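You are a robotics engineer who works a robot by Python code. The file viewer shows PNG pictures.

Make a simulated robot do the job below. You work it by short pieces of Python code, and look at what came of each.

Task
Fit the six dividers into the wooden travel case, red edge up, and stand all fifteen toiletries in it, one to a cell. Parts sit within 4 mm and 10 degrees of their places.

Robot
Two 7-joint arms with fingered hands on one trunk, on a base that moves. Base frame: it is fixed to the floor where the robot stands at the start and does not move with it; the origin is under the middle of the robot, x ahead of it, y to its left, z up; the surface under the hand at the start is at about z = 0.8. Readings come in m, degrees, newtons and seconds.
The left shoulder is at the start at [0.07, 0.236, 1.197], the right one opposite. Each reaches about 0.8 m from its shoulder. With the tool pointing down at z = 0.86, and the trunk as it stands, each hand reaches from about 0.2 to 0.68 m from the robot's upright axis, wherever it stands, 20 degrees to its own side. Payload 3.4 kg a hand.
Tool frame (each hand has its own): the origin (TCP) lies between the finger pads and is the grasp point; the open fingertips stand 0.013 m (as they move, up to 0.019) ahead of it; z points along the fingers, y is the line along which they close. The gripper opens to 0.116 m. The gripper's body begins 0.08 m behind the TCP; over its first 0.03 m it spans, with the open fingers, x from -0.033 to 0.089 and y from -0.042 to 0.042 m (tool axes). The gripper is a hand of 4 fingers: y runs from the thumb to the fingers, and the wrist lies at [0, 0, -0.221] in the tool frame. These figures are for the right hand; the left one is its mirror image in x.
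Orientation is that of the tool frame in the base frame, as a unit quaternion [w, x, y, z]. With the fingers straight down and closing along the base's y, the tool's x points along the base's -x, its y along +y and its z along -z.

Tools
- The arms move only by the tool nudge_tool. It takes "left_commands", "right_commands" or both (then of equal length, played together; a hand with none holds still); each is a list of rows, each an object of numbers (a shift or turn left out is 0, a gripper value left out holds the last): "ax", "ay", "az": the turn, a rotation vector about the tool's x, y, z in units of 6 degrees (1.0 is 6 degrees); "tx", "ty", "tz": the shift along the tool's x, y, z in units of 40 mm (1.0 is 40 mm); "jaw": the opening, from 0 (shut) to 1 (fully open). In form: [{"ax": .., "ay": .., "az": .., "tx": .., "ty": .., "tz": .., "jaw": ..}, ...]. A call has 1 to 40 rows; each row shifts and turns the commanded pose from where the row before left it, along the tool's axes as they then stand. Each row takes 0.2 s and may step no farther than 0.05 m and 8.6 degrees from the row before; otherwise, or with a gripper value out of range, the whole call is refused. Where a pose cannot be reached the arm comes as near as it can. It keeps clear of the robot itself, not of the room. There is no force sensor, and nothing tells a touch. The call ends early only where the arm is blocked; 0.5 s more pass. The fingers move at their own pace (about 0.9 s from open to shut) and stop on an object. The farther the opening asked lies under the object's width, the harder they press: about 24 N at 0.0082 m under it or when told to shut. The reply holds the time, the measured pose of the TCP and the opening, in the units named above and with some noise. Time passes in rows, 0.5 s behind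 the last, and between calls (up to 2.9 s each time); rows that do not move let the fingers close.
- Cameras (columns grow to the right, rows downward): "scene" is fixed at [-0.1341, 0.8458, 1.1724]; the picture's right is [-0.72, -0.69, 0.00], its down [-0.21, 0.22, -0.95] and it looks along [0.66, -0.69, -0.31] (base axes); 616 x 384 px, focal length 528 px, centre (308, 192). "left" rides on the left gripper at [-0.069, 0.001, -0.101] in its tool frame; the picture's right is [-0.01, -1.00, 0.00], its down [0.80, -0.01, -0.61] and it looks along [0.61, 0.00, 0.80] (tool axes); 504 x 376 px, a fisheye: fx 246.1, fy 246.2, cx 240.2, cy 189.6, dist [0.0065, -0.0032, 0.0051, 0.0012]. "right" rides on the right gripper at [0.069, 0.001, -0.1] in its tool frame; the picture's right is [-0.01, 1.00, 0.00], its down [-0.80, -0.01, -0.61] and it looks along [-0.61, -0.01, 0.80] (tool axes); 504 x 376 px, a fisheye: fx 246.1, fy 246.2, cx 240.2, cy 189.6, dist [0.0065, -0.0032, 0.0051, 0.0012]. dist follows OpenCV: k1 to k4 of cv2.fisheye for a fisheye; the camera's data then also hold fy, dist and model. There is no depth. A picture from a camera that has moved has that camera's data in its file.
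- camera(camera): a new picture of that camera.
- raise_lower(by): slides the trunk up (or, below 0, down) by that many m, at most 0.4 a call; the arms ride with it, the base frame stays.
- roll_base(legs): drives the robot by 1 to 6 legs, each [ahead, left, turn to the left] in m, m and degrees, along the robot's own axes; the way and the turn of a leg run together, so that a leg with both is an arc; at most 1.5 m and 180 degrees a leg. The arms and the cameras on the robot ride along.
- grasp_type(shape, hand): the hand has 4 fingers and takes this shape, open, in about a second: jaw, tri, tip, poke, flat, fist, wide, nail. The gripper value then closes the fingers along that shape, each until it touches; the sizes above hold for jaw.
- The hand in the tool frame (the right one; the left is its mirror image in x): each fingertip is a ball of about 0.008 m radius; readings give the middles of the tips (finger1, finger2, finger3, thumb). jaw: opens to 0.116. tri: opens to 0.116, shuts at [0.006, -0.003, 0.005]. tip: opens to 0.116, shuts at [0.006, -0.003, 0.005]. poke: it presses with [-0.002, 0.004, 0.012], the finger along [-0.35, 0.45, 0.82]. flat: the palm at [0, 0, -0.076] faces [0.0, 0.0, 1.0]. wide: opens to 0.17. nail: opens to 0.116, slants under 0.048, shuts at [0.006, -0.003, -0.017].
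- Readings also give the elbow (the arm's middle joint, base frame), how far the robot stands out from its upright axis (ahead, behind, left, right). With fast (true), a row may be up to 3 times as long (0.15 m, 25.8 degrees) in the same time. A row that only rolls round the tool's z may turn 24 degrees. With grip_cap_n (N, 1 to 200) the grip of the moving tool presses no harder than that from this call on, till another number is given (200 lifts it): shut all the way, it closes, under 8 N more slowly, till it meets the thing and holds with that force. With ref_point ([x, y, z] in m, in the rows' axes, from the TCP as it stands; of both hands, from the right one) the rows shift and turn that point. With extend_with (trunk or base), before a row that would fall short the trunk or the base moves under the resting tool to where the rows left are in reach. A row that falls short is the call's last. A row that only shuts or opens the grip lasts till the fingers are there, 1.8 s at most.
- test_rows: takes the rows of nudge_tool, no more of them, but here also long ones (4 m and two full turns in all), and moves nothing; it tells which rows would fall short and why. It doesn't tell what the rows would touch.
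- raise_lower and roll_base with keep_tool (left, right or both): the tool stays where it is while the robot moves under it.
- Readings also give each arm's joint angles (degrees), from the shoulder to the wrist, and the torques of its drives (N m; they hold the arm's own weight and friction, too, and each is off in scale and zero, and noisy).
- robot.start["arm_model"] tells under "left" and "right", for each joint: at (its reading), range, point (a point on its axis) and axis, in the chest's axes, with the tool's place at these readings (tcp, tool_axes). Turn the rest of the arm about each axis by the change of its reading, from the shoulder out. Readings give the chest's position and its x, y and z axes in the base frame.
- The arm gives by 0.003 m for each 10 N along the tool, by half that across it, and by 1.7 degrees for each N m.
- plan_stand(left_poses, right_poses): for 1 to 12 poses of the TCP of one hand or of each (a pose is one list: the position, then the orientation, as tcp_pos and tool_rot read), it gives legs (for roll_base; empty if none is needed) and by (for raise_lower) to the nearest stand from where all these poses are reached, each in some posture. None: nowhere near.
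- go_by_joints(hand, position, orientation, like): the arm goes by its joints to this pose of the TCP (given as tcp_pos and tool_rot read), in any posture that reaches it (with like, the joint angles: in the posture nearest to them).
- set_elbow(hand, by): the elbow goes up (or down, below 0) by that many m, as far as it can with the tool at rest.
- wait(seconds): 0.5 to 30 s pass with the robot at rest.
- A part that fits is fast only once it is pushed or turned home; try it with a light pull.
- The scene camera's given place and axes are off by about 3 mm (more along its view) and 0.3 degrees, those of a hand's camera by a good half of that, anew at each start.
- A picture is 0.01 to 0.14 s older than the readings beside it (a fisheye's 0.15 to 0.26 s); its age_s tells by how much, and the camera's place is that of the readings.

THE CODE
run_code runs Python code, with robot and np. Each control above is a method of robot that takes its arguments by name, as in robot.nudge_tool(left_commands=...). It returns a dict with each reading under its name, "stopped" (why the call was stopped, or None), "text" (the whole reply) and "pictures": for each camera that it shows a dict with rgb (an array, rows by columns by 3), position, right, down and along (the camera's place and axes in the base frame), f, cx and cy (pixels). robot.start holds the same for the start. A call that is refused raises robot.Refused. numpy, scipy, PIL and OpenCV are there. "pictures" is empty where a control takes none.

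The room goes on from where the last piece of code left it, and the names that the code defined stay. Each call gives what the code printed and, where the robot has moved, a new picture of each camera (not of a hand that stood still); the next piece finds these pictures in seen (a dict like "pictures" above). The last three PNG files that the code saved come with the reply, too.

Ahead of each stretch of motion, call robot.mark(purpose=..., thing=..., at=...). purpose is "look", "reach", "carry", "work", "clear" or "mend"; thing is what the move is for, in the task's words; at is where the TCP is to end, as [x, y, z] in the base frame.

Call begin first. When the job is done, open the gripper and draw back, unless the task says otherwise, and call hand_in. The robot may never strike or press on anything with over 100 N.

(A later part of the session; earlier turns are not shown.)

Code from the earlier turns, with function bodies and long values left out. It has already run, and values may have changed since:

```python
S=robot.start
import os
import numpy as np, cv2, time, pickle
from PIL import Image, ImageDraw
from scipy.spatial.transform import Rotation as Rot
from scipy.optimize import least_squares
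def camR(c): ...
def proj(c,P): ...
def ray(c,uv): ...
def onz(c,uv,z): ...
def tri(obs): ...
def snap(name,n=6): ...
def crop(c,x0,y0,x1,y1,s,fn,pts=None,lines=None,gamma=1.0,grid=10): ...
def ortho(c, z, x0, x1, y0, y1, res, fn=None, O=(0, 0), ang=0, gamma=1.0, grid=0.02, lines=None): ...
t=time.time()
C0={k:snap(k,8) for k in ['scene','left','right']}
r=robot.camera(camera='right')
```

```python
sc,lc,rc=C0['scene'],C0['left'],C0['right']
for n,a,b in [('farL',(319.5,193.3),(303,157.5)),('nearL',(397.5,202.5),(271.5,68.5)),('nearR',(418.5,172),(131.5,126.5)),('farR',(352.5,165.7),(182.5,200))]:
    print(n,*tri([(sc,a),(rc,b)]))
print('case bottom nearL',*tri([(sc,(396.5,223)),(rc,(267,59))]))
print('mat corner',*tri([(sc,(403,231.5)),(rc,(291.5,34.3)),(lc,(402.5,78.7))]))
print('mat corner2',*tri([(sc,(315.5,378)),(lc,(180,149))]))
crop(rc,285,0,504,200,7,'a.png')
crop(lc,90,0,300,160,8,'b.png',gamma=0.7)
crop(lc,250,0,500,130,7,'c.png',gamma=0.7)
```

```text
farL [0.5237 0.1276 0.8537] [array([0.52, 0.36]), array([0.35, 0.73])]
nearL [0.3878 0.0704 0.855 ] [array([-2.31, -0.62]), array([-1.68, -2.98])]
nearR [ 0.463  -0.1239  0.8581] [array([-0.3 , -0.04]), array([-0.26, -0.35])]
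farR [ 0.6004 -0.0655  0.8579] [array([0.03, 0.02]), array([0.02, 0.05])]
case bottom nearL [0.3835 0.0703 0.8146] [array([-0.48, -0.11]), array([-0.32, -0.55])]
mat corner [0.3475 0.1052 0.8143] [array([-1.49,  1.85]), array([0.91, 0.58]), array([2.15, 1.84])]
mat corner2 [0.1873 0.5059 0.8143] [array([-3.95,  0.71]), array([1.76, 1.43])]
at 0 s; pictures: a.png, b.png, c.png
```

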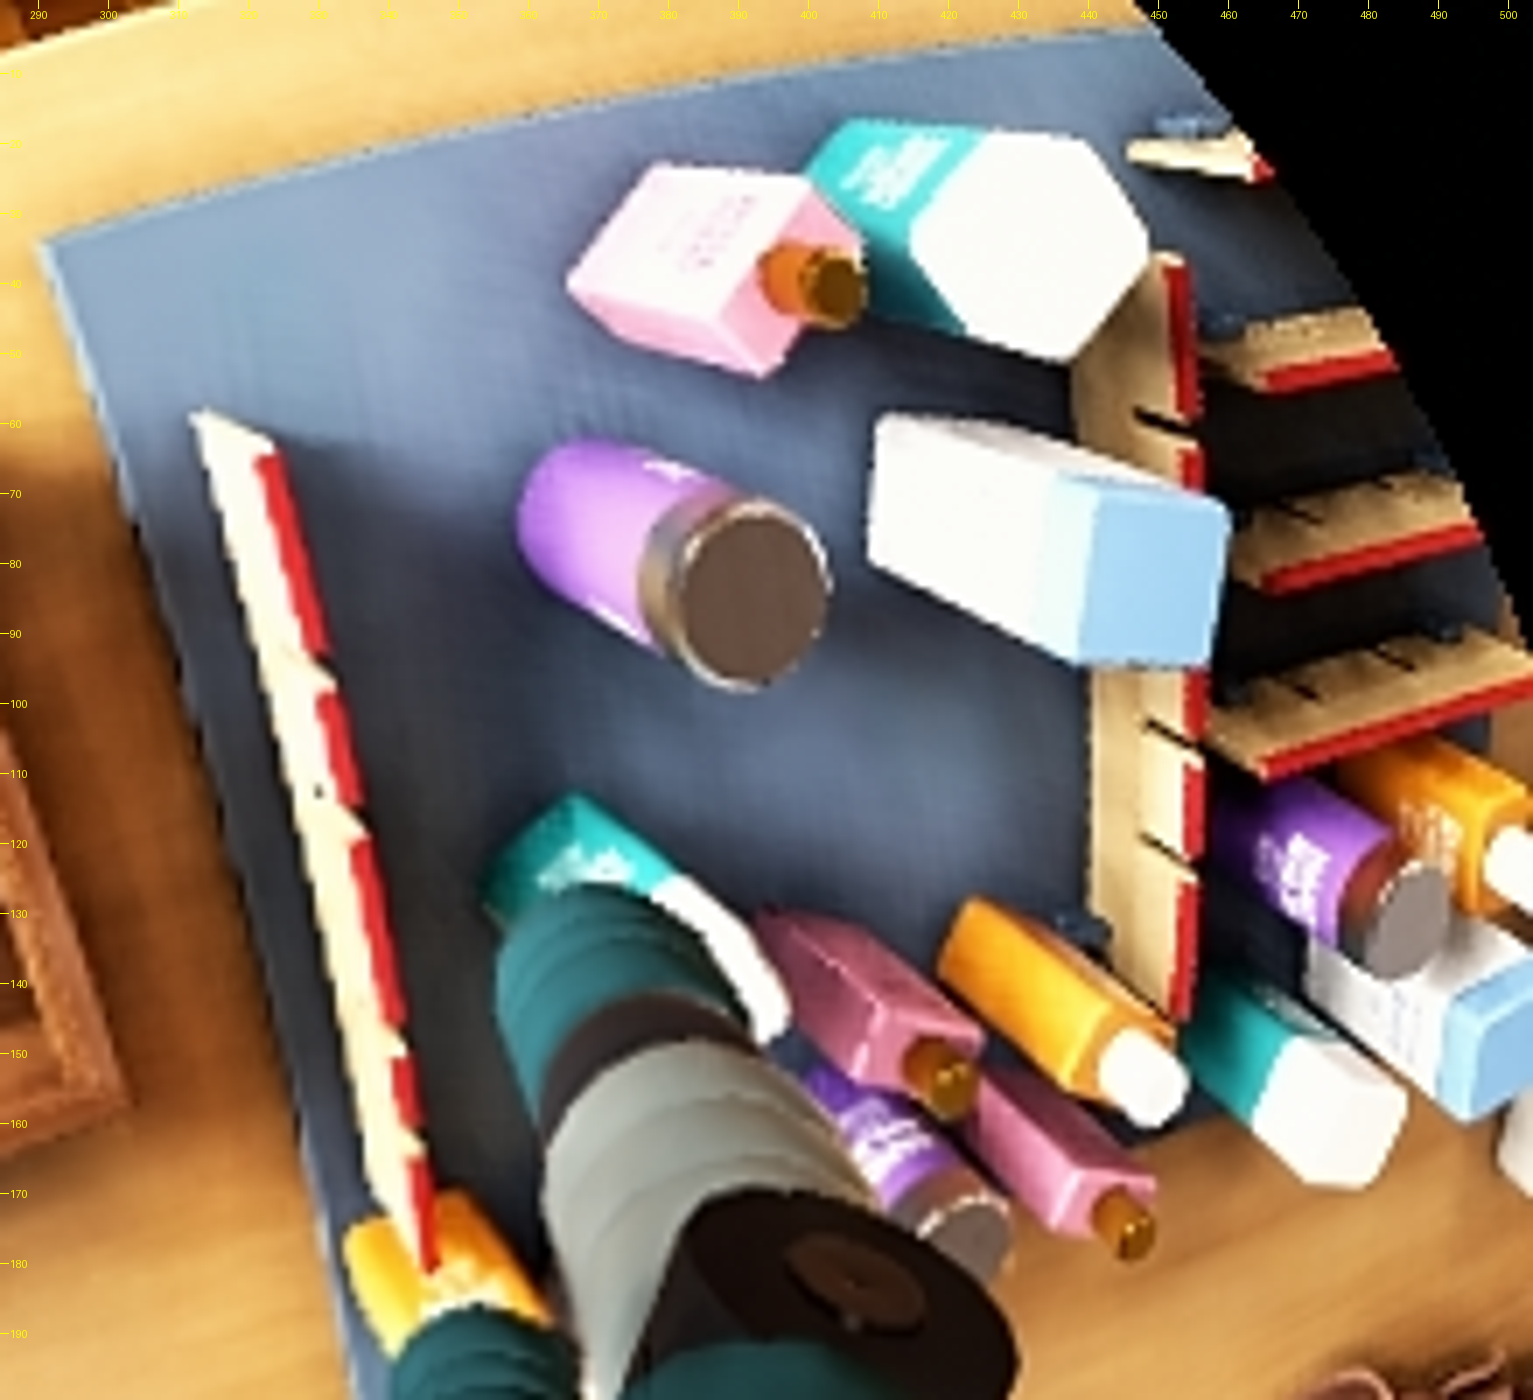

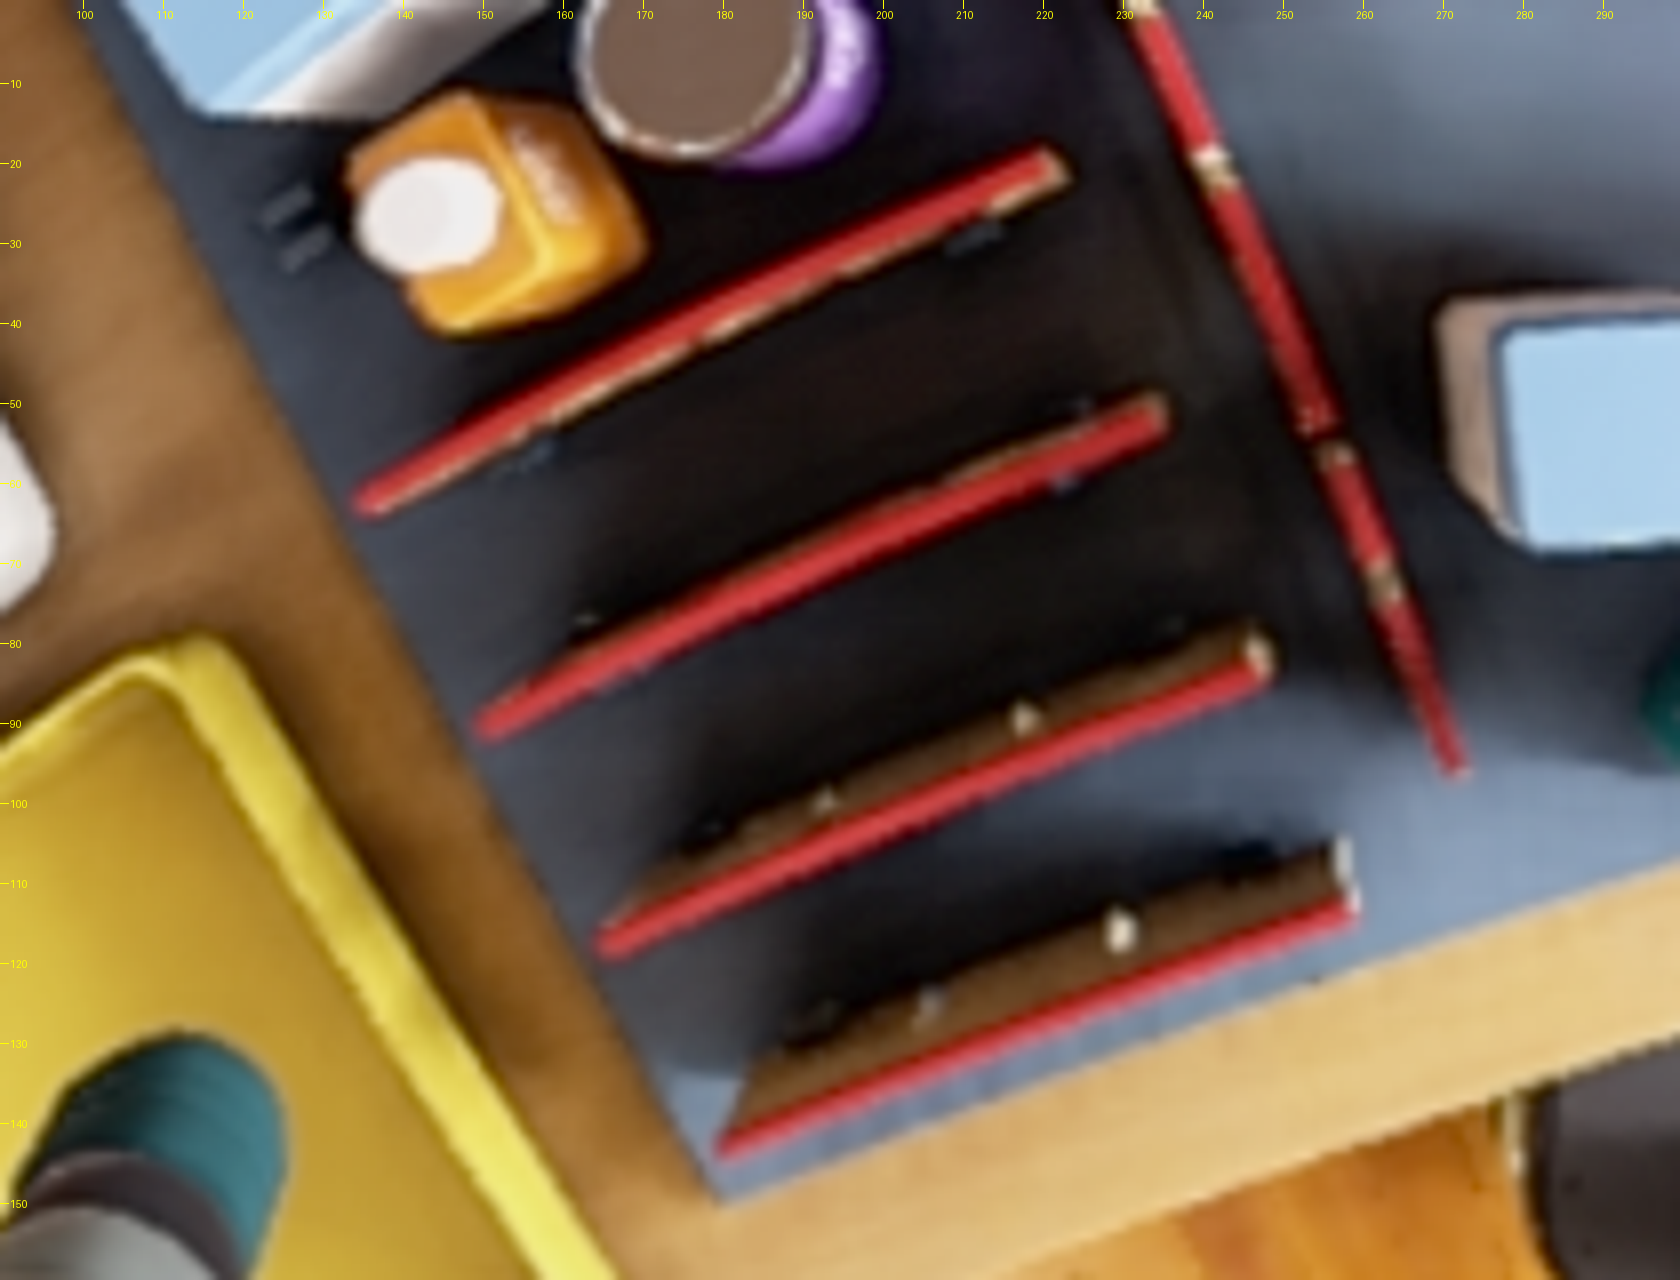

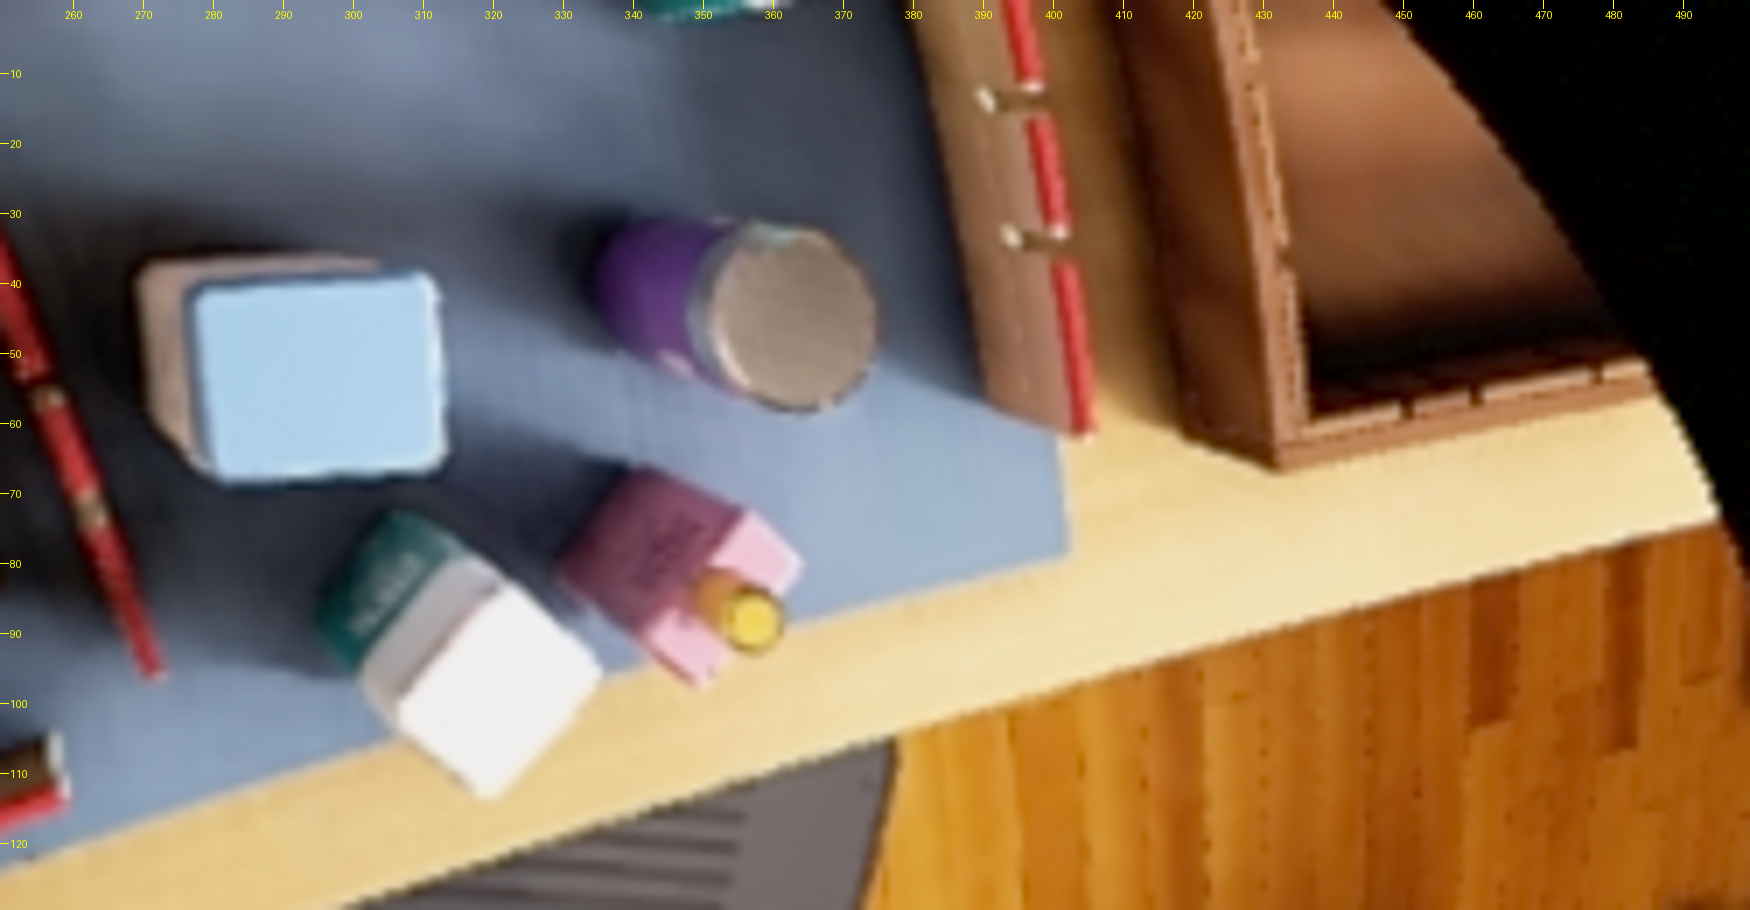

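```python
OB={
'A0':dict(s=(377,207.5),r=(323,64),l=(404,61.7)),'A5':dict(s=(275.5,195),r=(346,181.5)),
'A1':dict(s=(352.3,204.3),r=(330.5,95.5),l=(400.5,35)),'A2':dict(s=(334.5,202),r=(335,117),l=(397,14.5)),
'B0':dict(s=(331.5,260.5),r=(452.5,37),l=(271.5,96)),'B1':dict(s=(304.8,256.3),r=(454,61.5),l=(262.5,72.5)),
'B2':dict(s=(287,253.6),l=(255.8,54.8)),'B3':dict(s=(253.7,248),r=(455,107),l=(241,20)),'B4':dict(s=(233.3,245),r=(454.5,124)),
'S1a':dict(s=(297,325.5),l=(179.3,143.3)),'S1b':dict(s=(338.5,271.5),l=(258.5,113),r=(464,23.5)),
'S2a':dict(s=(256,315.5),l=(164.3,118)),'S2b':dict(s=(302.5,266),l=(248,83.5),r=(465,54.5)),
'S3a':dict(s=(217.3,307.5),l=(149.3,90.5)),'S3b':dict(s=(269,260.5),l=(235,52),r=(465,83)),
'S4a':dict(s=(181.5,299),l=(134,62.7)),'S4b':dict(s=(237.5,254.5),l=(221,19.3),r=(464.5,109.5)),
'jar1':dict(s=(338,205.7),r=(392,84.5),l=(362.5,45)),'rose1':dict(s=(366.7,212.3),r=(403.5,41),l=(357,88.5)),
'jar3':dict(s=(196,244.5),r=(485.5,131),l=(176,6)),'sun3':dict(s=(176,252),l=(142.3,27)),
'rose2':dict(s=(256.5,202),r=(419.5,153.5)),'rose3':dict(s=(197,209),r=(445.5,175.5)),'sun2':dict(s=(225.5,210.5),r=(449.5,155)),
'jar2':dict(s=(224,202),r=(422,177)),
'box1':dict(s=(306,221),r=(449.5,81.5),l=(295,53.5)),'deo1':dict(s=(355.5,223.5),l=(320.5,98.5)),
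'farL':dict(s=(319.5,193.3),r=(303,157.5)),'nearL':dict(s=(397.5,202.5),r=(271.5,68.5),l=(432.5,66.7)),'nearR':dict(s=(418.5,172),r=(131.5,126.5)),'farR':dict(s=(352.5,165.7),r=(182.5,200)),
'mat0':dict(s=(403,231.5),r=(290.5,34.3),l=(402.5,78.7)),'mat1':dict(s=(315.5,378),l=(180,150)),
}
def adj(c,p):
    c=dict(c); R=camR(c)
    c['position']=c['position']+R.T@p[:3]
    R2=Rot.from_rotvec(p[3:6]).as_matrix().T@R
    c['right'],c['down'],c['along']=R2
    return c
base={'s':sc,'l':lc,'r':rc}; names=list(OB)
P0=np.array([tri([(base[k],v) for k,v in OB[n].items()])[0] for n in names])
sig={'s':np.array([.003,.003,.005]+[np.radians(.3)]*3),'l':np.array([.002,.002,.003]+[np.radians(.2)]*3),'r':np.array([.002,.002,.003]+[np.radians(.2)]*3)}
def res(x):
    cs={k:adj(base[k],x[6*i:6*i+6]) for i,k in enumerate('slr')}
    P=x[18:].reshape(-1,3); out=[]
    for n,p in zip(names,P):
        for k,v in OB[n].items(): out+=list((proj(cs[k],p)-v)/0.5)
    for i,k in enumerate('slr'): out+=list(x[6*i:6*i+6]/sig[k])
    return np.array(out)
sol=least_squares(res,np.r_[np.zeros(18),P0.ravel()],loss='soft_l1',x_scale=1e-3)
CAL={k:sol.x[6*i:6*i+6] for i,k in enumerate('slr')}
cs={k:adj(base[k],CAL[k]) for k in 'slr'}
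for k in CAL: print(k,CAL[k][:3]*1000,np.degrees(CAL[k][3:]))
PT=dict(zip(names,sol.x[18:].reshape(-1,3)))
for n in names: print(n,PT[n],[np.round(proj(cs[k],PT[n])-v,1).tolist() for k,v in OB[n].items()])
```

```text
s [-1.7252  2.4429  1.4868] [-0.4081 -0.1085 -0.0458]
l [ 0.5791  1.2881 -1.6451] [-0.0444  0.0741  0.0446]
r [ 0.0689 -0.1702  0.5592] [-0.0336  0.059   0.0138]
A0 [0.3821 0.1401 0.8532] [[-0.2, 0.4], [0.1, 0.2], [0.3, 0.5]]
A5 [0.5678 0.2103 0.8512] [[-0.4, -0.4], [-0.2, -0.5]]
A1 [0.4243 0.1559 0.8529] [[0.0, 0.3], [0.2, 0.0], [0.3, -0.1]]
A2 [0.4555 0.1676 0.8526] [[0.3, 0.2], [0.2, -0.0], [0.2, -0.3]]
B0 [0.2995 0.3525 0.8531] [[0.0, 0.2], [0.2, 0.3], [0.3, 0.1]]
B1 [0.3356 0.3676 0.8528] [[0.1, 0.2], [0.6, -0.2], [0.2, -0.5]]
B2 [0.3606 0.3781 0.8526] [[0.0, -0.0], [-0.0, -0.0]]
B3 [0.4102 0.3986 0.8522] [[-0.6, 0.0], [0.2, -0.2], [0.5, 0.0]]
B4 [0.4408 0.411  0.8519] [[-0.3, -0.2], [-0.2, -0.5]]
S1a [0.2203 0.4979 0.8531] [[0.1, -0.0], [-0.1, -0.1]]
S1b [0.2712 0.3711 0.8538] [[-0.2, -0.1], [-0.1, 0.6], [-0.6, 0.1]]
S2a [0.2661 0.5169 0.8543] [[-0.0, 0.0], [0.0, 0.0]]
S2b [0.3181 0.3894 0.8522] [[0.4, -0.3], [-1.0, -0.4], [-0.2, -0.2]]
S3a [0.3122 0.5356 0.8534] [[-0.1, -0.0], [0.1, 0.1]]
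S3b [0.3645 0.4079 0.8511] [[0.5, -0.2], [-0.7, -0.4], [-0.1, -0.2]]
S4a [0.3579 0.554  0.8539] [[-0.4, -0.1], [0.5, 0.2]]
S4b [0.4113 0.4264 0.8513] [[0.1, -0.2], [-0.3, 0.1], [-0.5, 0.0]]
jar1 [0.3926 0.2333 0.8781] [[-0.5, 0.4], [0.0, 0.3], [0.4, 0.9]]
rose1 [0.3309 0.2354 0.8844] [[0.3, -0.2], [0.0, -0.1], [-0.2, -0.4]]
jar3 [0.4323 0.4804 0.8773] [[-0.4, -0.1], [0.2, -0.9], [0.3, -0.2]]
sun3 [0.4094 0.5241 0.8879] [[0.5, 0.1], [-0.4, -0.2]]
rose2 [0.4926 0.3191 0.8818] [[0.4, 0.4], [0.2, 0.6]]
rose3 [0.5327 0.4076 0.8829] [[0.3, 0.4], [0.2, 0.6]]
sun2 [0.4868 0.3872 0.8872] [[0.1, 0.1], [0.1, 0.1]]
jar2 [0.5394 0.3501 0.8785] [[0.2, 0.2], [0.1, 0.3]]
box1 [0.3686 0.3308 0.8865] [[0.3, -0.1], [-0.3, 0.8], [-0.3, 0.3]]
deo1 [0.3101 0.289  0.8867] [[0.1, -0.0], [-0.0, -0.0]]
farL [0.528  0.13   0.8439] [[-0.1, -0.1], [-0.0, -0.1]]
nearL [0.3888 0.0732 0.8479] [[-1.8, -1.7], [-0.4, -3.2], [-0.4, -0.3]]
nearR [ 0.4693 -0.1297  0.8445] [[0.3, 0.0], [0.1, 0.1]]
farR [ 0.6106 -0.0693  0.8445] [[-0.6, -0.3], [-0.2, -0.4]]
mat0 [0.3481 0.1041 0.8079] [[0.5, -0.1], [-0.0, 0.5], [-0.4, 0.1]]
mat1 [0.1838 0.508  0.8106] [[-0.4, 0.1], [0.9, 0.5]]
at 0 s; pictures: none, as the robot has not moved
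```

```python
OB['nearL']=dict(s=(397.5,202.5),l=(432.5,66.7))
sol=least_squares(res,sol.x,loss='soft_l1',x_scale=1e-3)
CAL={k:sol.x[6*i:6*i+6] for i,k in enumerate('slr')}
cs={k:adj(base[k],CAL[k]) for k in 'slr'}
PT=dict(zip(names,sol.x[18:].reshape(-1,3)))
ANG=22.0
def toT(p,ang=ANG):
    ca,sa=np.cos(np.radians(ang)),np.sin(np.radians(ang)); p=np.asarray(p,float)
    return np.array([ca*p[0]+sa*p[1],-sa*p[0]+ca*p[1],p[2]])
def frT(p,ang=ANG): return toT(p,-ang)
for n in names: print(n,np.round(toT(PT[n])*1000,1))
ortho(cs['r'],0.845,0.36,0.56,-0.32,-0.05,0.00018,'a.png',ang=ANG,gamma=0.7,grid=0.01)
ortho(cs['r'],0.853,0.33,0.70,-0.06,0.34,0.0003,'b.png',ang=ANG,gamma=0.8)
ortho(cs['l'],0.853,0.33,0.70,-0.06,0.42,0.0003,'c.png',ang=ANG,gamma=0.8)
```

```text
A0 [406.7 -13.4 853.5]
A5 [604.9 -17.6 851.4]
A1 [451.7 -14.6 853.2]
A2 [484.9 -15.4 852.9]
B0 [409.6 214.4 853.2]
B1 [448.8 214.8 852.9]
B2 [475.9 215.3 852.7]
B3 [529.5 215.6 852.3]
B4 [562.6 215.8 852. ]
S1a [390.7 378.9 853.2]
S1b [390.4 242.3 853.8]
S2a [440.3 379.4 854.4]
S2b [440.7 241.6 852.3]
S3a [490.1 379.4 853.5]
S3b [490.7 241.4 851.2]
S4a [539.3 379.3 854. ]
S4b [540.9 241.  851.4]
jar1 [451.3  69.  878.3]
rose1 [394.9  94.1 884.5]
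jar3 [580.7 283.2 877.5]
sun3 [575.9 332.4 888.1]
rose2 [576.  111.2 881.9]
rose3 [646.4 178.2 883. ]
sun2 [596.2 176.5 887.4]
jar2 [631.  122.4 878.6]
box1 [465.5 168.4 886.6]
deo1 [395.6 151.5 886.8]
farL [538.  -77.2 844.1]
nearL [385.2 -83.3 843.1]
nearR [ 386.6 -295.7  844.6]
farR [ 539.9 -292.5  844.7]
mat0 [361.6 -33.9 808.1]
mat1 [360.7 402.  810.6]
at 0 s; pictures: a.png, b.png, c.png
```

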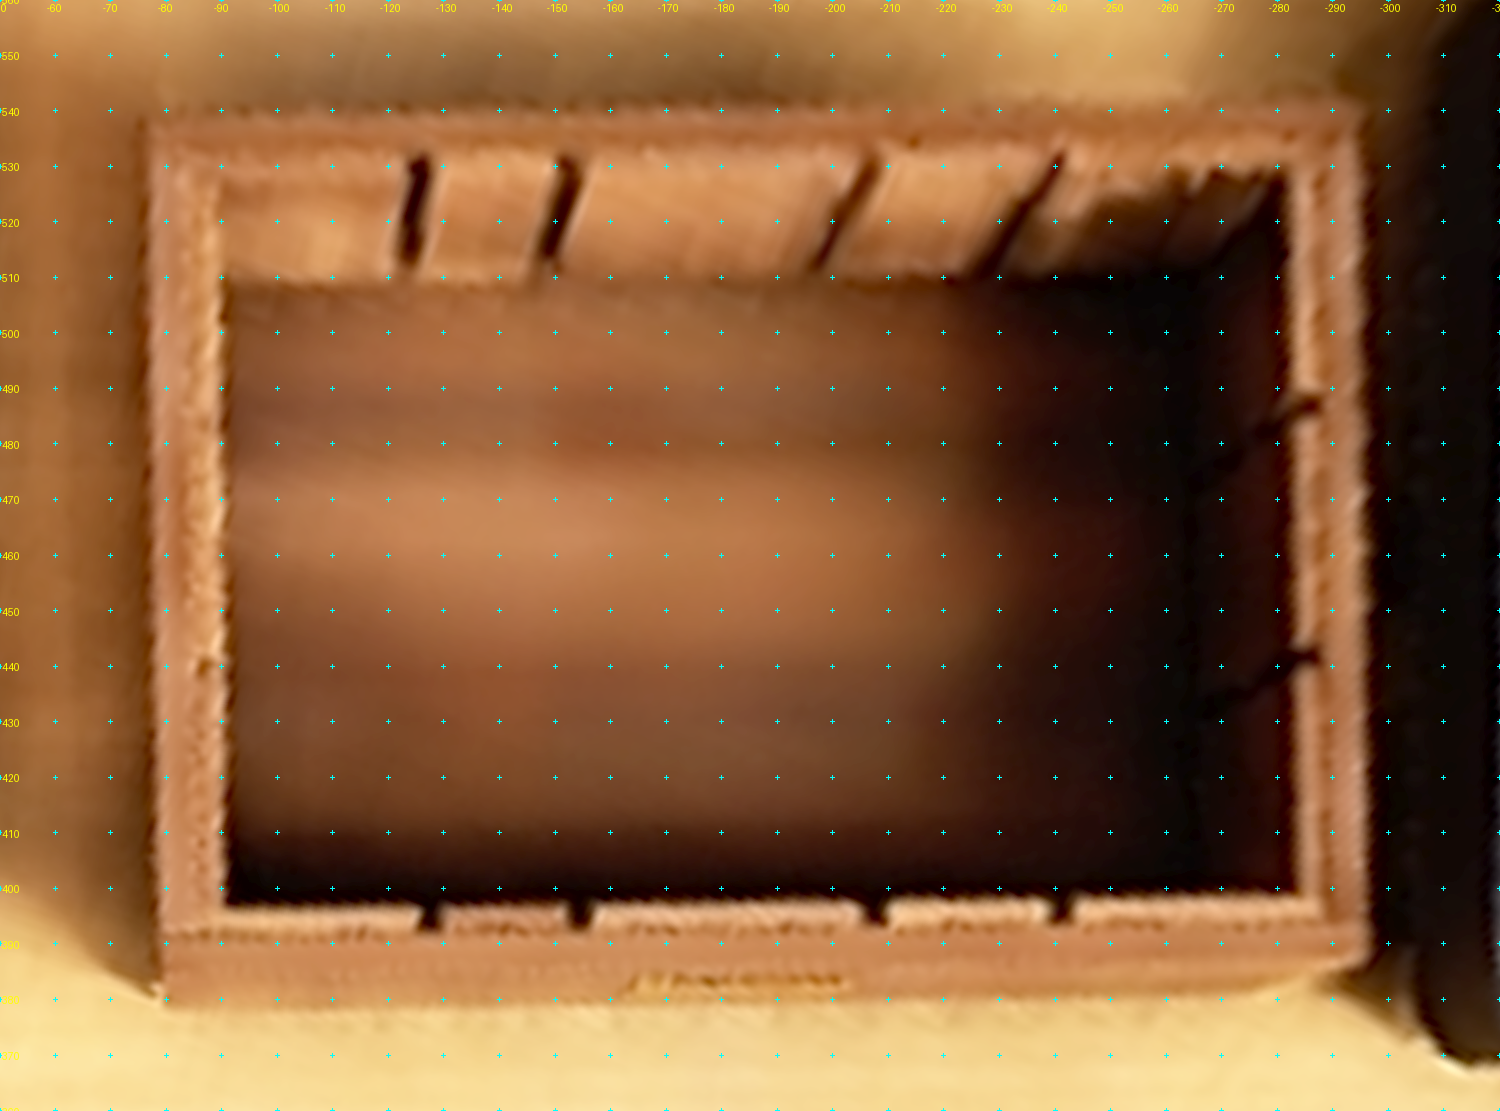

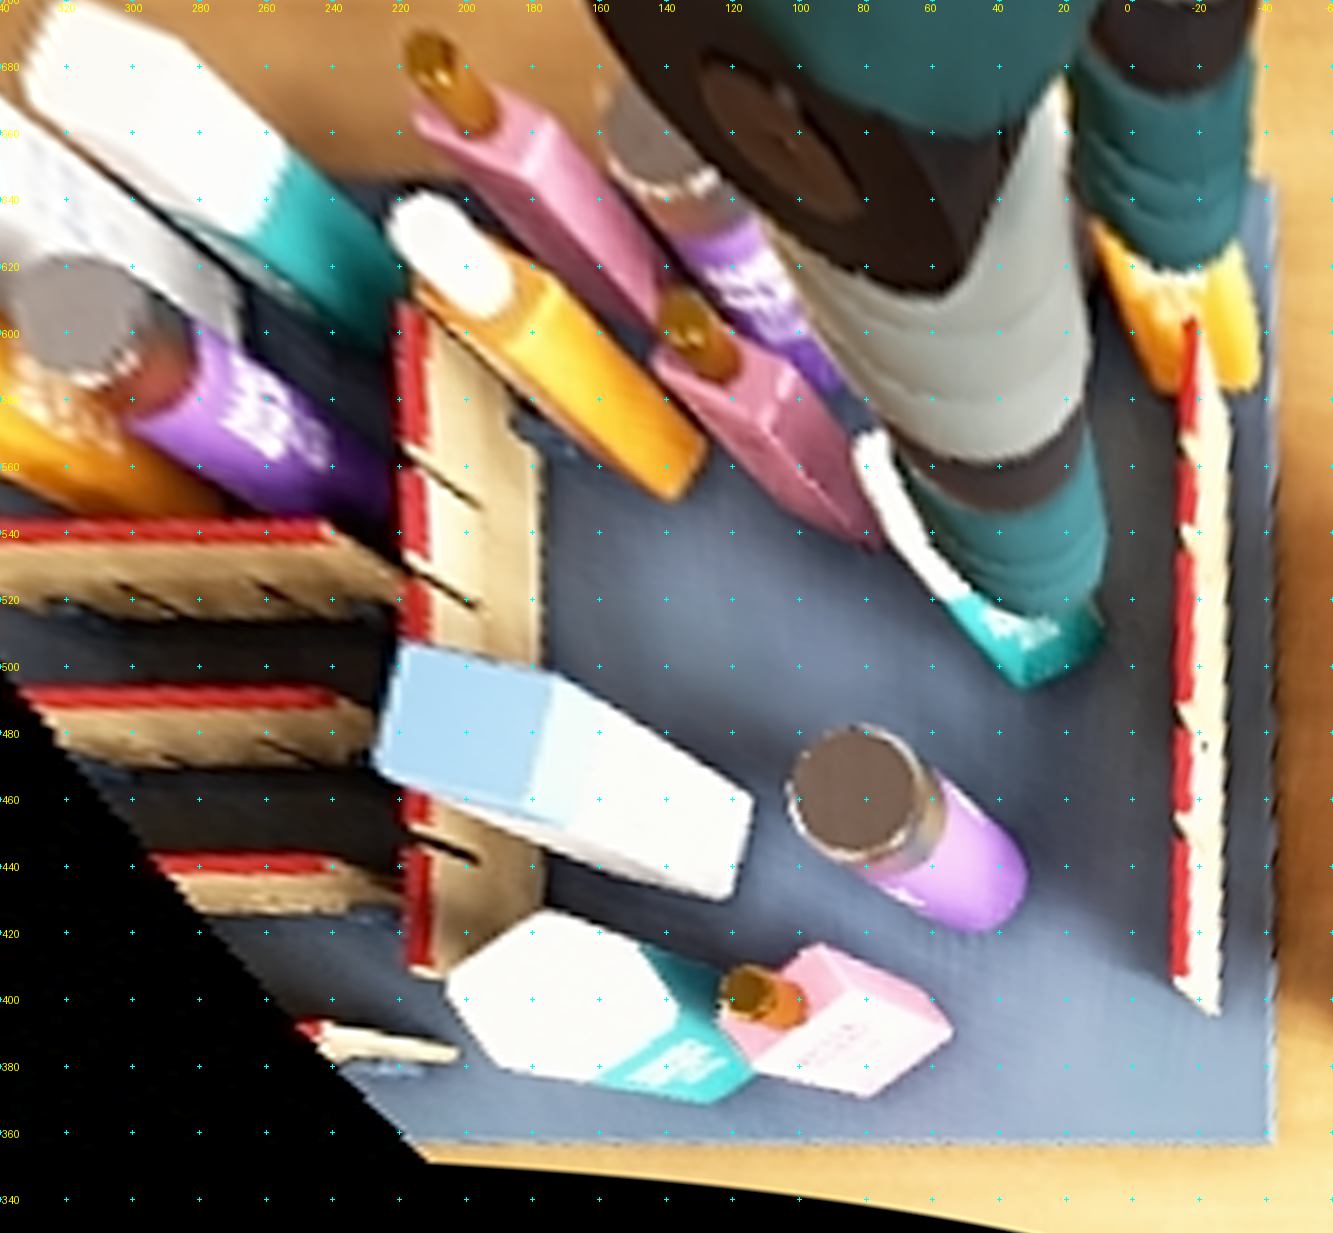

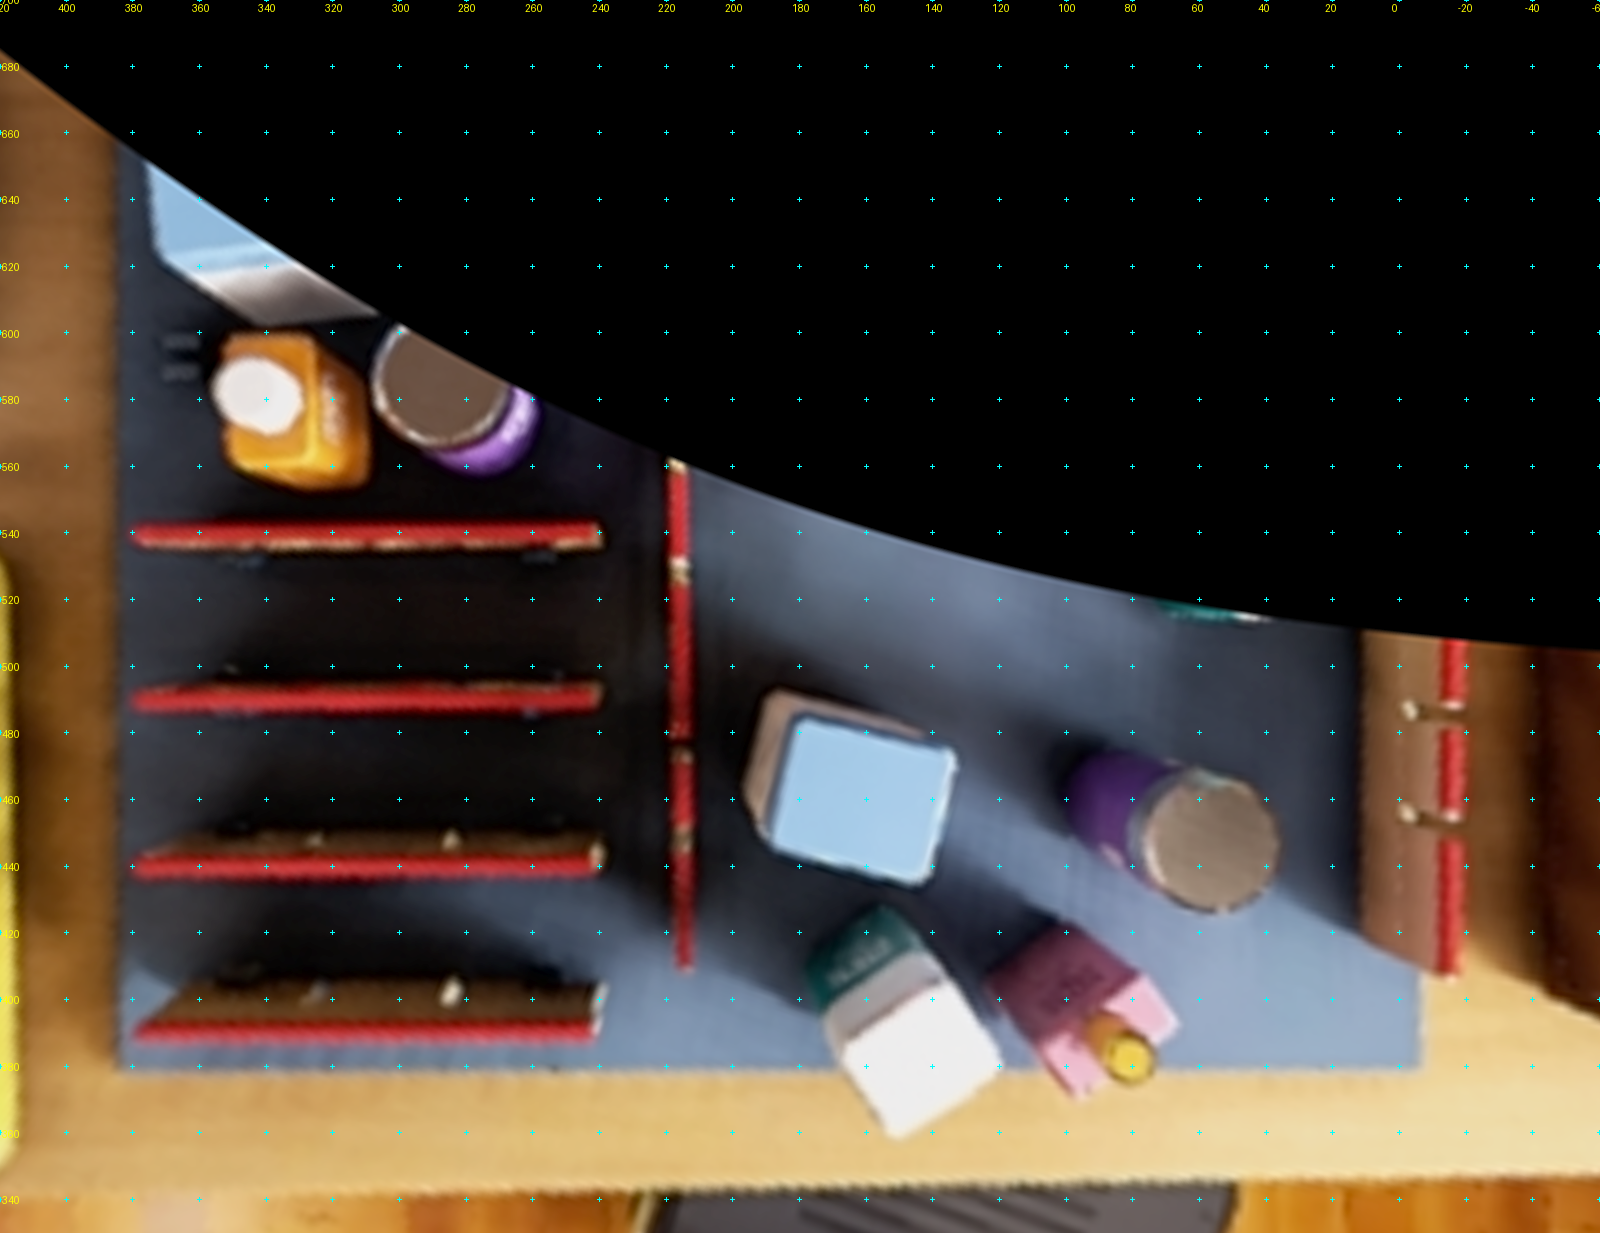

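```python
AM=S['arm_model']
def fk(hand,q,full=False):
    m=AM[hand]; R=np.eye(3); t=np.zeros(3); pts=[]
    for i in range(7):
        p=np.array(m['point'][i]); a=np.array(m['axis'][i]); a=a/np.linalg.norm(a)
        pts.append(R@p+t)
        Ri=Rot.from_rotvec(a*np.radians(q[i]-m['at'][i])).as_matrix()
        t=t+R@(p-Ri@p); R=R@Ri
    P=R@np.array(m['tcp'])+t; Rt=R@np.array(m['tool_axes']).T
    return (P,Rt,np.array(pts)) if full else (P,Rt)
def Rdown(hand,psi):
    # psi: direction (base frame, deg) from the TCP to the hand's camera
    d=np.array([np.cos(np.radians(psi)),np.sin(np.radians(psi)),0]); x=-d if hand=='left' else d
    z=np.array([0,0,-1.]); return np.stack([x,np.cross(z,x),z],1)
def ik(hand,P,R,q0,chest):
    rg=np.array(AM[hand]['range']); q0=np.clip(np.array(q0,float),rg[:,0]+.1,rg[:,1]-.1)
    def f(q):
        p,r=fk(hand,q)
        return np.r_[(p+chest-P)*1000,Rot.from_matrix(r@R.T).as_rotvec()*200,(q-q0)*0.003]
    s=least_squares(f,q0,bounds=(rg[:,0],rg[:,1]))
    return s.x,np.linalg.norm(s.fun[:6])
ch0=np.array([0.0027,0.0026,1.1971])
for dv in [0,0.1]:
  ch=ch0+frT([0,-dv,0]); print('shift',dv)
  for n,p,psi in [('A',(.506,-.015,.85),22),('A',(.506,-.015,.85),-158),('caseL',(.487,-.186,.85),112),('caseL',(.487,-.186,.85),-68),('caseS',(.463,-.24,.85),22),('caseS',(.463,-.24,.85),-158),('c5far',(.51,-.264,.87),22),('c5farhi',(.51,-.264,.96),22),('S1',(.39,.31,.85),112),('S1',(.39,.31,.85),-68),('S1hi',(.39,.31,.97),-68),('box3',(.63,.33,.87),22),('rose3',(.646,.178,.87),22),('deo1hi',(.395,.15,.97),22)]:
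    q,e=ik('left',frT(p),Rdown('left',psi),[-10,60,60,90,-70,95,-60],ch)
    print(n,psi,np.round(q),round(e,1),np.round(fk('left',q,True)[2][3]+ch,3))
ortho(cs['l'],0.0,-0.6,0.6,-0.9,0.9,0.0013,'a.png',ang=ANG,grid=0.1,gamma=0.7)
ortho(cs['r'],0.0,-0.2,0.8,-1.3,0.3,0.0013,'b.png',ang=ANG,grid=0.1,gamma=0.7)
```

```text
shift 0
A 22 [  30.   21.  -30.   96. -146.  111.  -35.] 0.0 [0.222 0.322 0.985]
A -158 [  26.   13.  -22.   96. -157.  115.  137.] 0.0 [0.211 0.287 0.967]
caseL 112 [  43.  -10.  -33.   64. -164.  105.   57.] 0.0 [0.27  0.175 1.02 ]
caseL -68 [  51.   -1.  -49.   64. -144.  100. -114.] 0.0 [0.293 0.21  1.039]
caseS 22 [  51.  -16.  -40.   50. -158.   99.  -27.] 0.0 [0.284 0.144 1.052]
caseS -158 [  49.  -18.  -35.   50. -164.   99.  151.] 0.0 [0.278 0.136 1.049]
c5far 22 [ 78. -23. -89.  12. -98.  79. -32.] 6.5 [0.305 0.104 1.147]
c5farhi 22 [  86.  -23.  -74.   14. -108.   90.  -32.] 0.2 [0.311 0.104 1.188]
S1 112 [ -39.   33.   39.  131. -132.  105.   20.] 0.0 [-0.051  0.399  1.012]
S1 -68 [ -63.   53.   46.  131. -116.   85. -147.] 0.0 [-0.055  0.467  1.113]
S1hi -68 [ -50.   50.   62.  138. -103.  111. -146.] 0.0 [-0.04   0.464  1.088]
box3 22 [  27.   54.   -7.   70. -129.   99.  -80.] 0.0 [0.17  0.455 1.063]
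rose3 22 [  39.   37.  -17.   71. -139.  103.  -67.] 0.0 [0.232 0.396 1.042]
deo1hi 22 [-36.  91.  35. 142. -91.  88. -16.] 0.0 [0.102 0.51  1.202]
shift 0.1
A 22 [  19.   36.  -20.  107. -138.  109.  -40.] 0.0 [0.207 0.297 0.991]
A -158 [  15.   26.  -12.  107. -149.  115.  132.] 0.0 [0.201 0.258 0.965]
caseL 112 [  30.    2.  -26.   89. -164.  114.   51.] 0.0 [0.265 0.143 0.972]
caseL -68 [  40.   17.  -46.   89. -139.  106. -113.] 0.0 [0.297 0.206 1.008]
caseS 22 [  37.    3.  -40.   83. -153.  110.  -26.] 0.0 [0.292 0.139 0.994]
caseS -158 [  33.   -3.  -32.   83. -164.  112.  147.] 0.0 [0.277 0.114 0.983]
c5far 22 [  48.   -2.  -38.   66. -153.  106.  -31.] 0.0 [0.325 0.115 1.032]
c5farhi 22 [-66. 147.  59. 101. -74.  55.  -8.] 77.8 [0.335 0.272 1.284]
S1 112 [ -43.   32.   53.  119. -127.  102.    2.] 0.0 [-0.029  0.309  1.024]
S1 -68 [ -66.   45.   56.  119. -113.   85. -168.] 0.0 [-0.046  0.354  1.11 ]
S1hi -68 [ -56.   45.   74.  124. -105.  110. -168.] 0.0 [-0.032  0.356  1.093]
box3 22 [  30.   58.   -5.   53. -129.   94.  -97.] 0.0 [0.205 0.376 1.087]
rose3 22 [  34.   47.  -11.   68. -134.  101.  -77.] 0.0 [0.237 0.341 1.056]
deo1hi 22 [ -39.   58.   48.  141. -103.  111.  -42.] 0.0 [0.042 0.387 1.087]
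at 0 s; pictures: a.png, b.png
```

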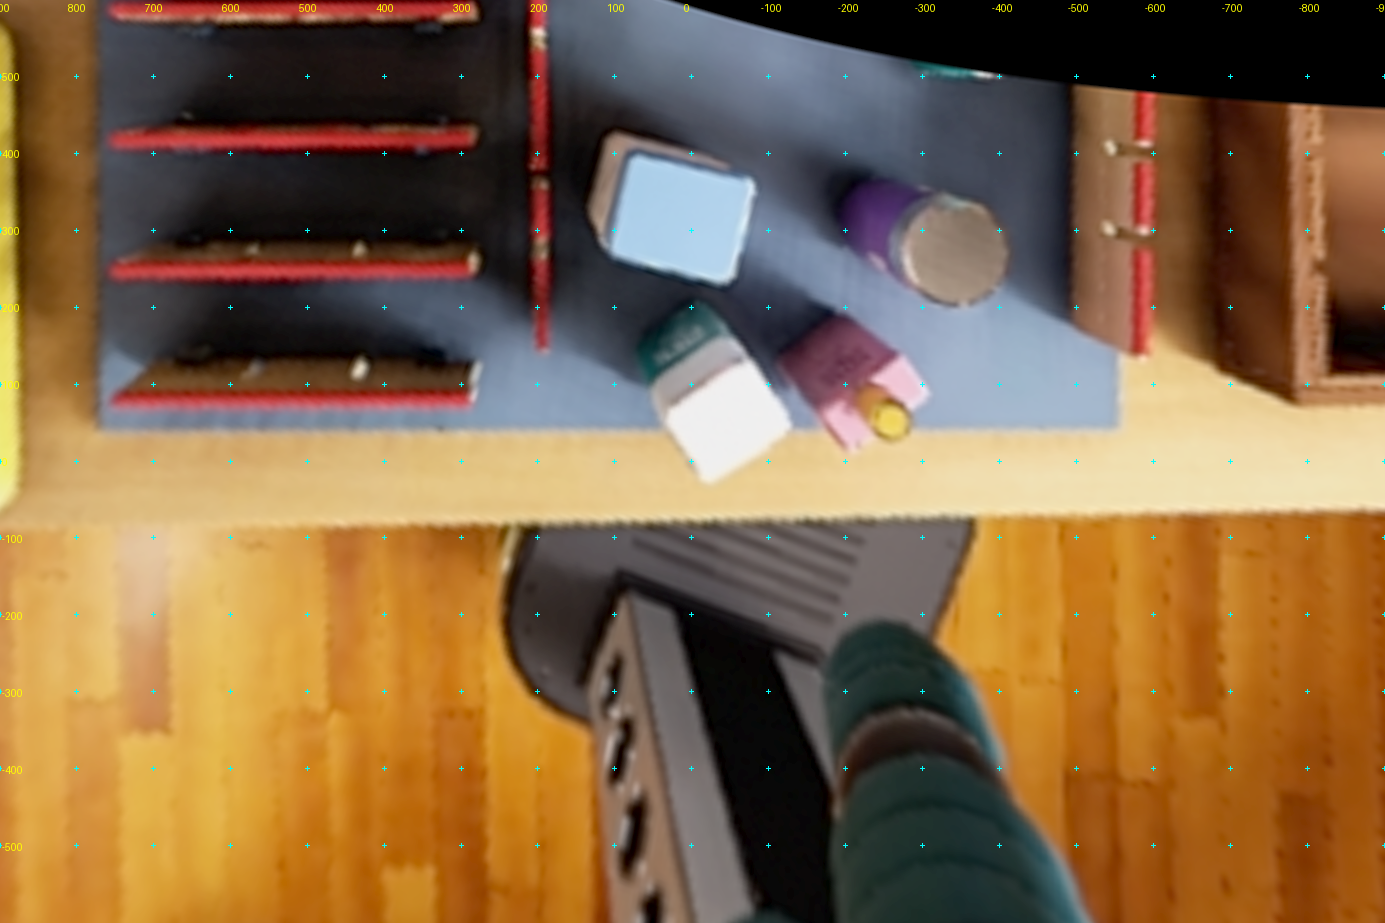

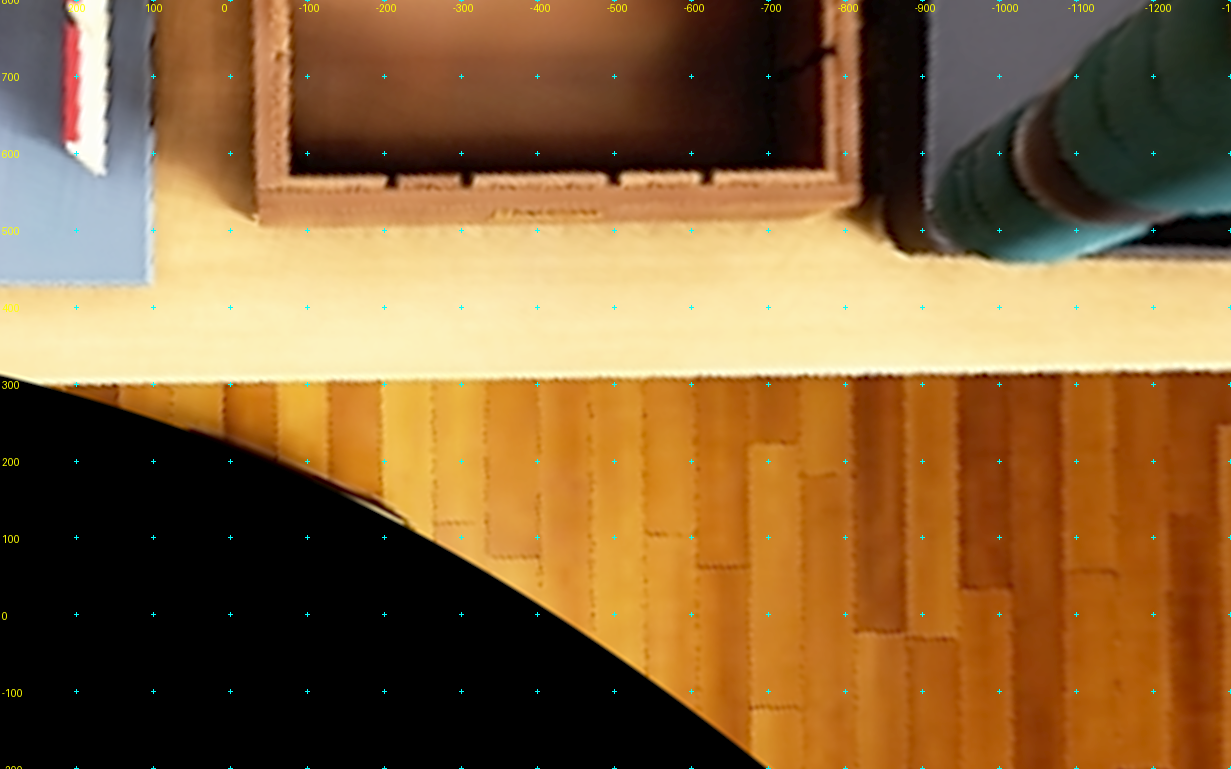

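```python
LOG=[]
def qR(q): return Rot.from_quat([q[1],q[2],q[3],q[0]]).as_matrix()
def note(r):
    global LAST
    LAST=r
    LOG.append({k:(v if k!='pictures' else {n:{a:b for a,b in c.items() if a!='rgb'} for n,c in v.items()}) for k,v in r.items()})
    return r
note(S)
robot.mark(purpose='reach',thing='first long divider',at=[0.475,0.175,0.85])
r=note(robot.roll_base(legs=[[0.032,-0.079,0]]))
print(r['text'])
for n,c in r['pictures'].items(): print(n,c['position'],c['right'],c['down'],c['along'])
C1={k:snap(k,6) for k in ['scene','left','right']}
for n,c in C1.items(): print(n,c['position'],c['right'],c['down'],c['along'],c['pstd'])
```

```text
time_s: 1.8
left_tcp_pos: [0.3601, 0.3203, 1.1061]
left_tool_rot: [-0.001, -0.001, 1.0, -0.002]
left_opening: 0.116
left_shape: jaw
left_fingertips: [[-0.0189, 0.0663, 0.0052], [0.0191, 0.0662, 0.0046], [0.0188, -0.066, 0.0052], [-0.0193, -0.0659, 0.0056]]
left_joint angles: [-43.7, 85.1, 71.7, 121.6, -77.7, 115.4, -59.9]
left_joint torques: [6.17, 7.69, 3.37, -0.59, 0.06, -0.13, 0.01]
left_elbow: [0.1094, 0.4276, 1.191]
right_tcp_pos: [0.4421, -0.0479, 1.07]
right_tool_rot: [-0.001, -0.001, 1.0, -0.001]
right_opening: 0.1157
right_shape: jaw
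right_fingertips: [[0.0192, 0.0658, 0.0046], [-0.0185, 0.0664, 0.0048], [-0.0188, -0.0666, 0.0046], [0.0187, -0.066, 0.0052]]
right_joint angles: [81.1, 5.8, -63.9, 92.3, 81.2, -115.3, -7.6]
right_joint torques: [15.46, 0.14, 6.21, 0.6, -0.1, 0.08, -0.11]
right_elbow: [0.3769, -0.321, 1.1659]
trunk travel left (down, up): [-0.704, 0.236]
robot x, y, heading: [0.0319, -0.083, 0.1]
stands out: [0.45, 0.263, 0.577, 0.3]
chest position: [0.0333, -0.0782, 1.1982]
chest axes: [[1.0, 0.0016, -0.0017], [-0.0016, 1.0, -0.0026], [0.0017, 0.0026, 1.0]]
scene [-0.1341  0.8458  1.1724] [-0.721  -0.6929  0.    ] [-0.2135  0.2222 -0.9513] [ 0.6592 -0.686  -0.3081] [0. 0. 0.]
left [0.4308 0.322  1.2086] [ 0.0114 -0.9999  0.0033] [-0.7941 -0.007   0.6077] [-0.6077 -0.0095 -0.7941] [0. 0. 0.]
right [ 0.3735 -0.0455  1.1709] [ 0.0076  1.     -0.0031] [ 0.7948 -0.0041  0.6069] [ 0.6068 -0.0071 -0.7948] [0. 0. 0.]
at 2 s; pictures: scene, right, left
```

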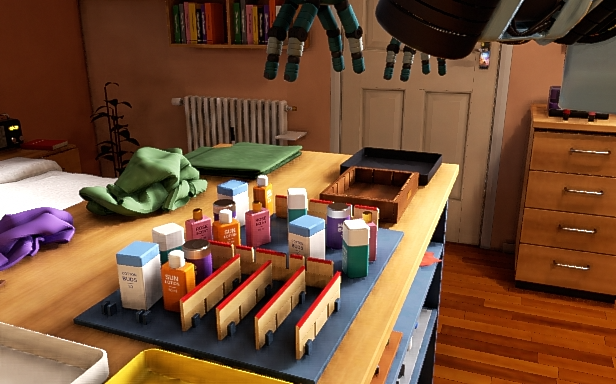

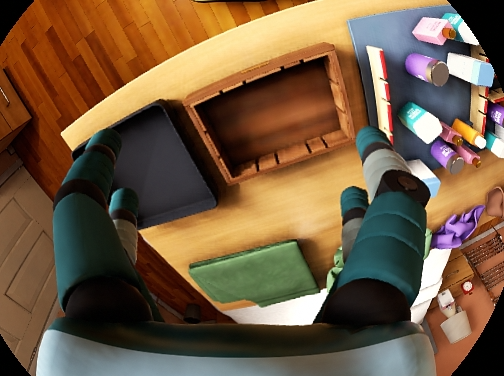

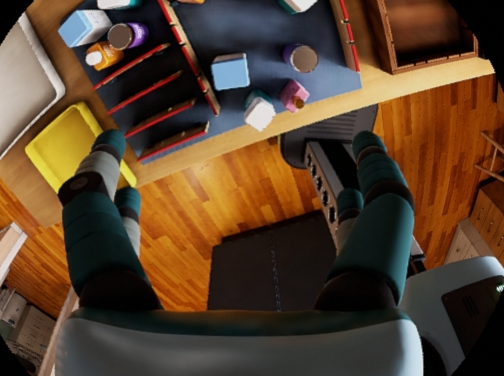

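```python
c1={k[0]:adj(C1[k],CAL[k[0]]) for k in C1}
ortho(c1['r'],0.845,0.36,0.56,-0.32,-0.05,0.00018,'a.png',ang=ANG,gamma=0.6,grid=0.01)
ortho(c1['r'],0.853,0.35,0.72,-0.06,0.30,0.0003,'b.png',ang=ANG,gamma=0.8)
ortho(c1['l'],0.853,0.33,0.70,-0.06,0.42,0.0003,'c.png',ang=ANG,gamma=0.8)
```

```text
at 2 s; pictures: a.png, b.png, c.png
```

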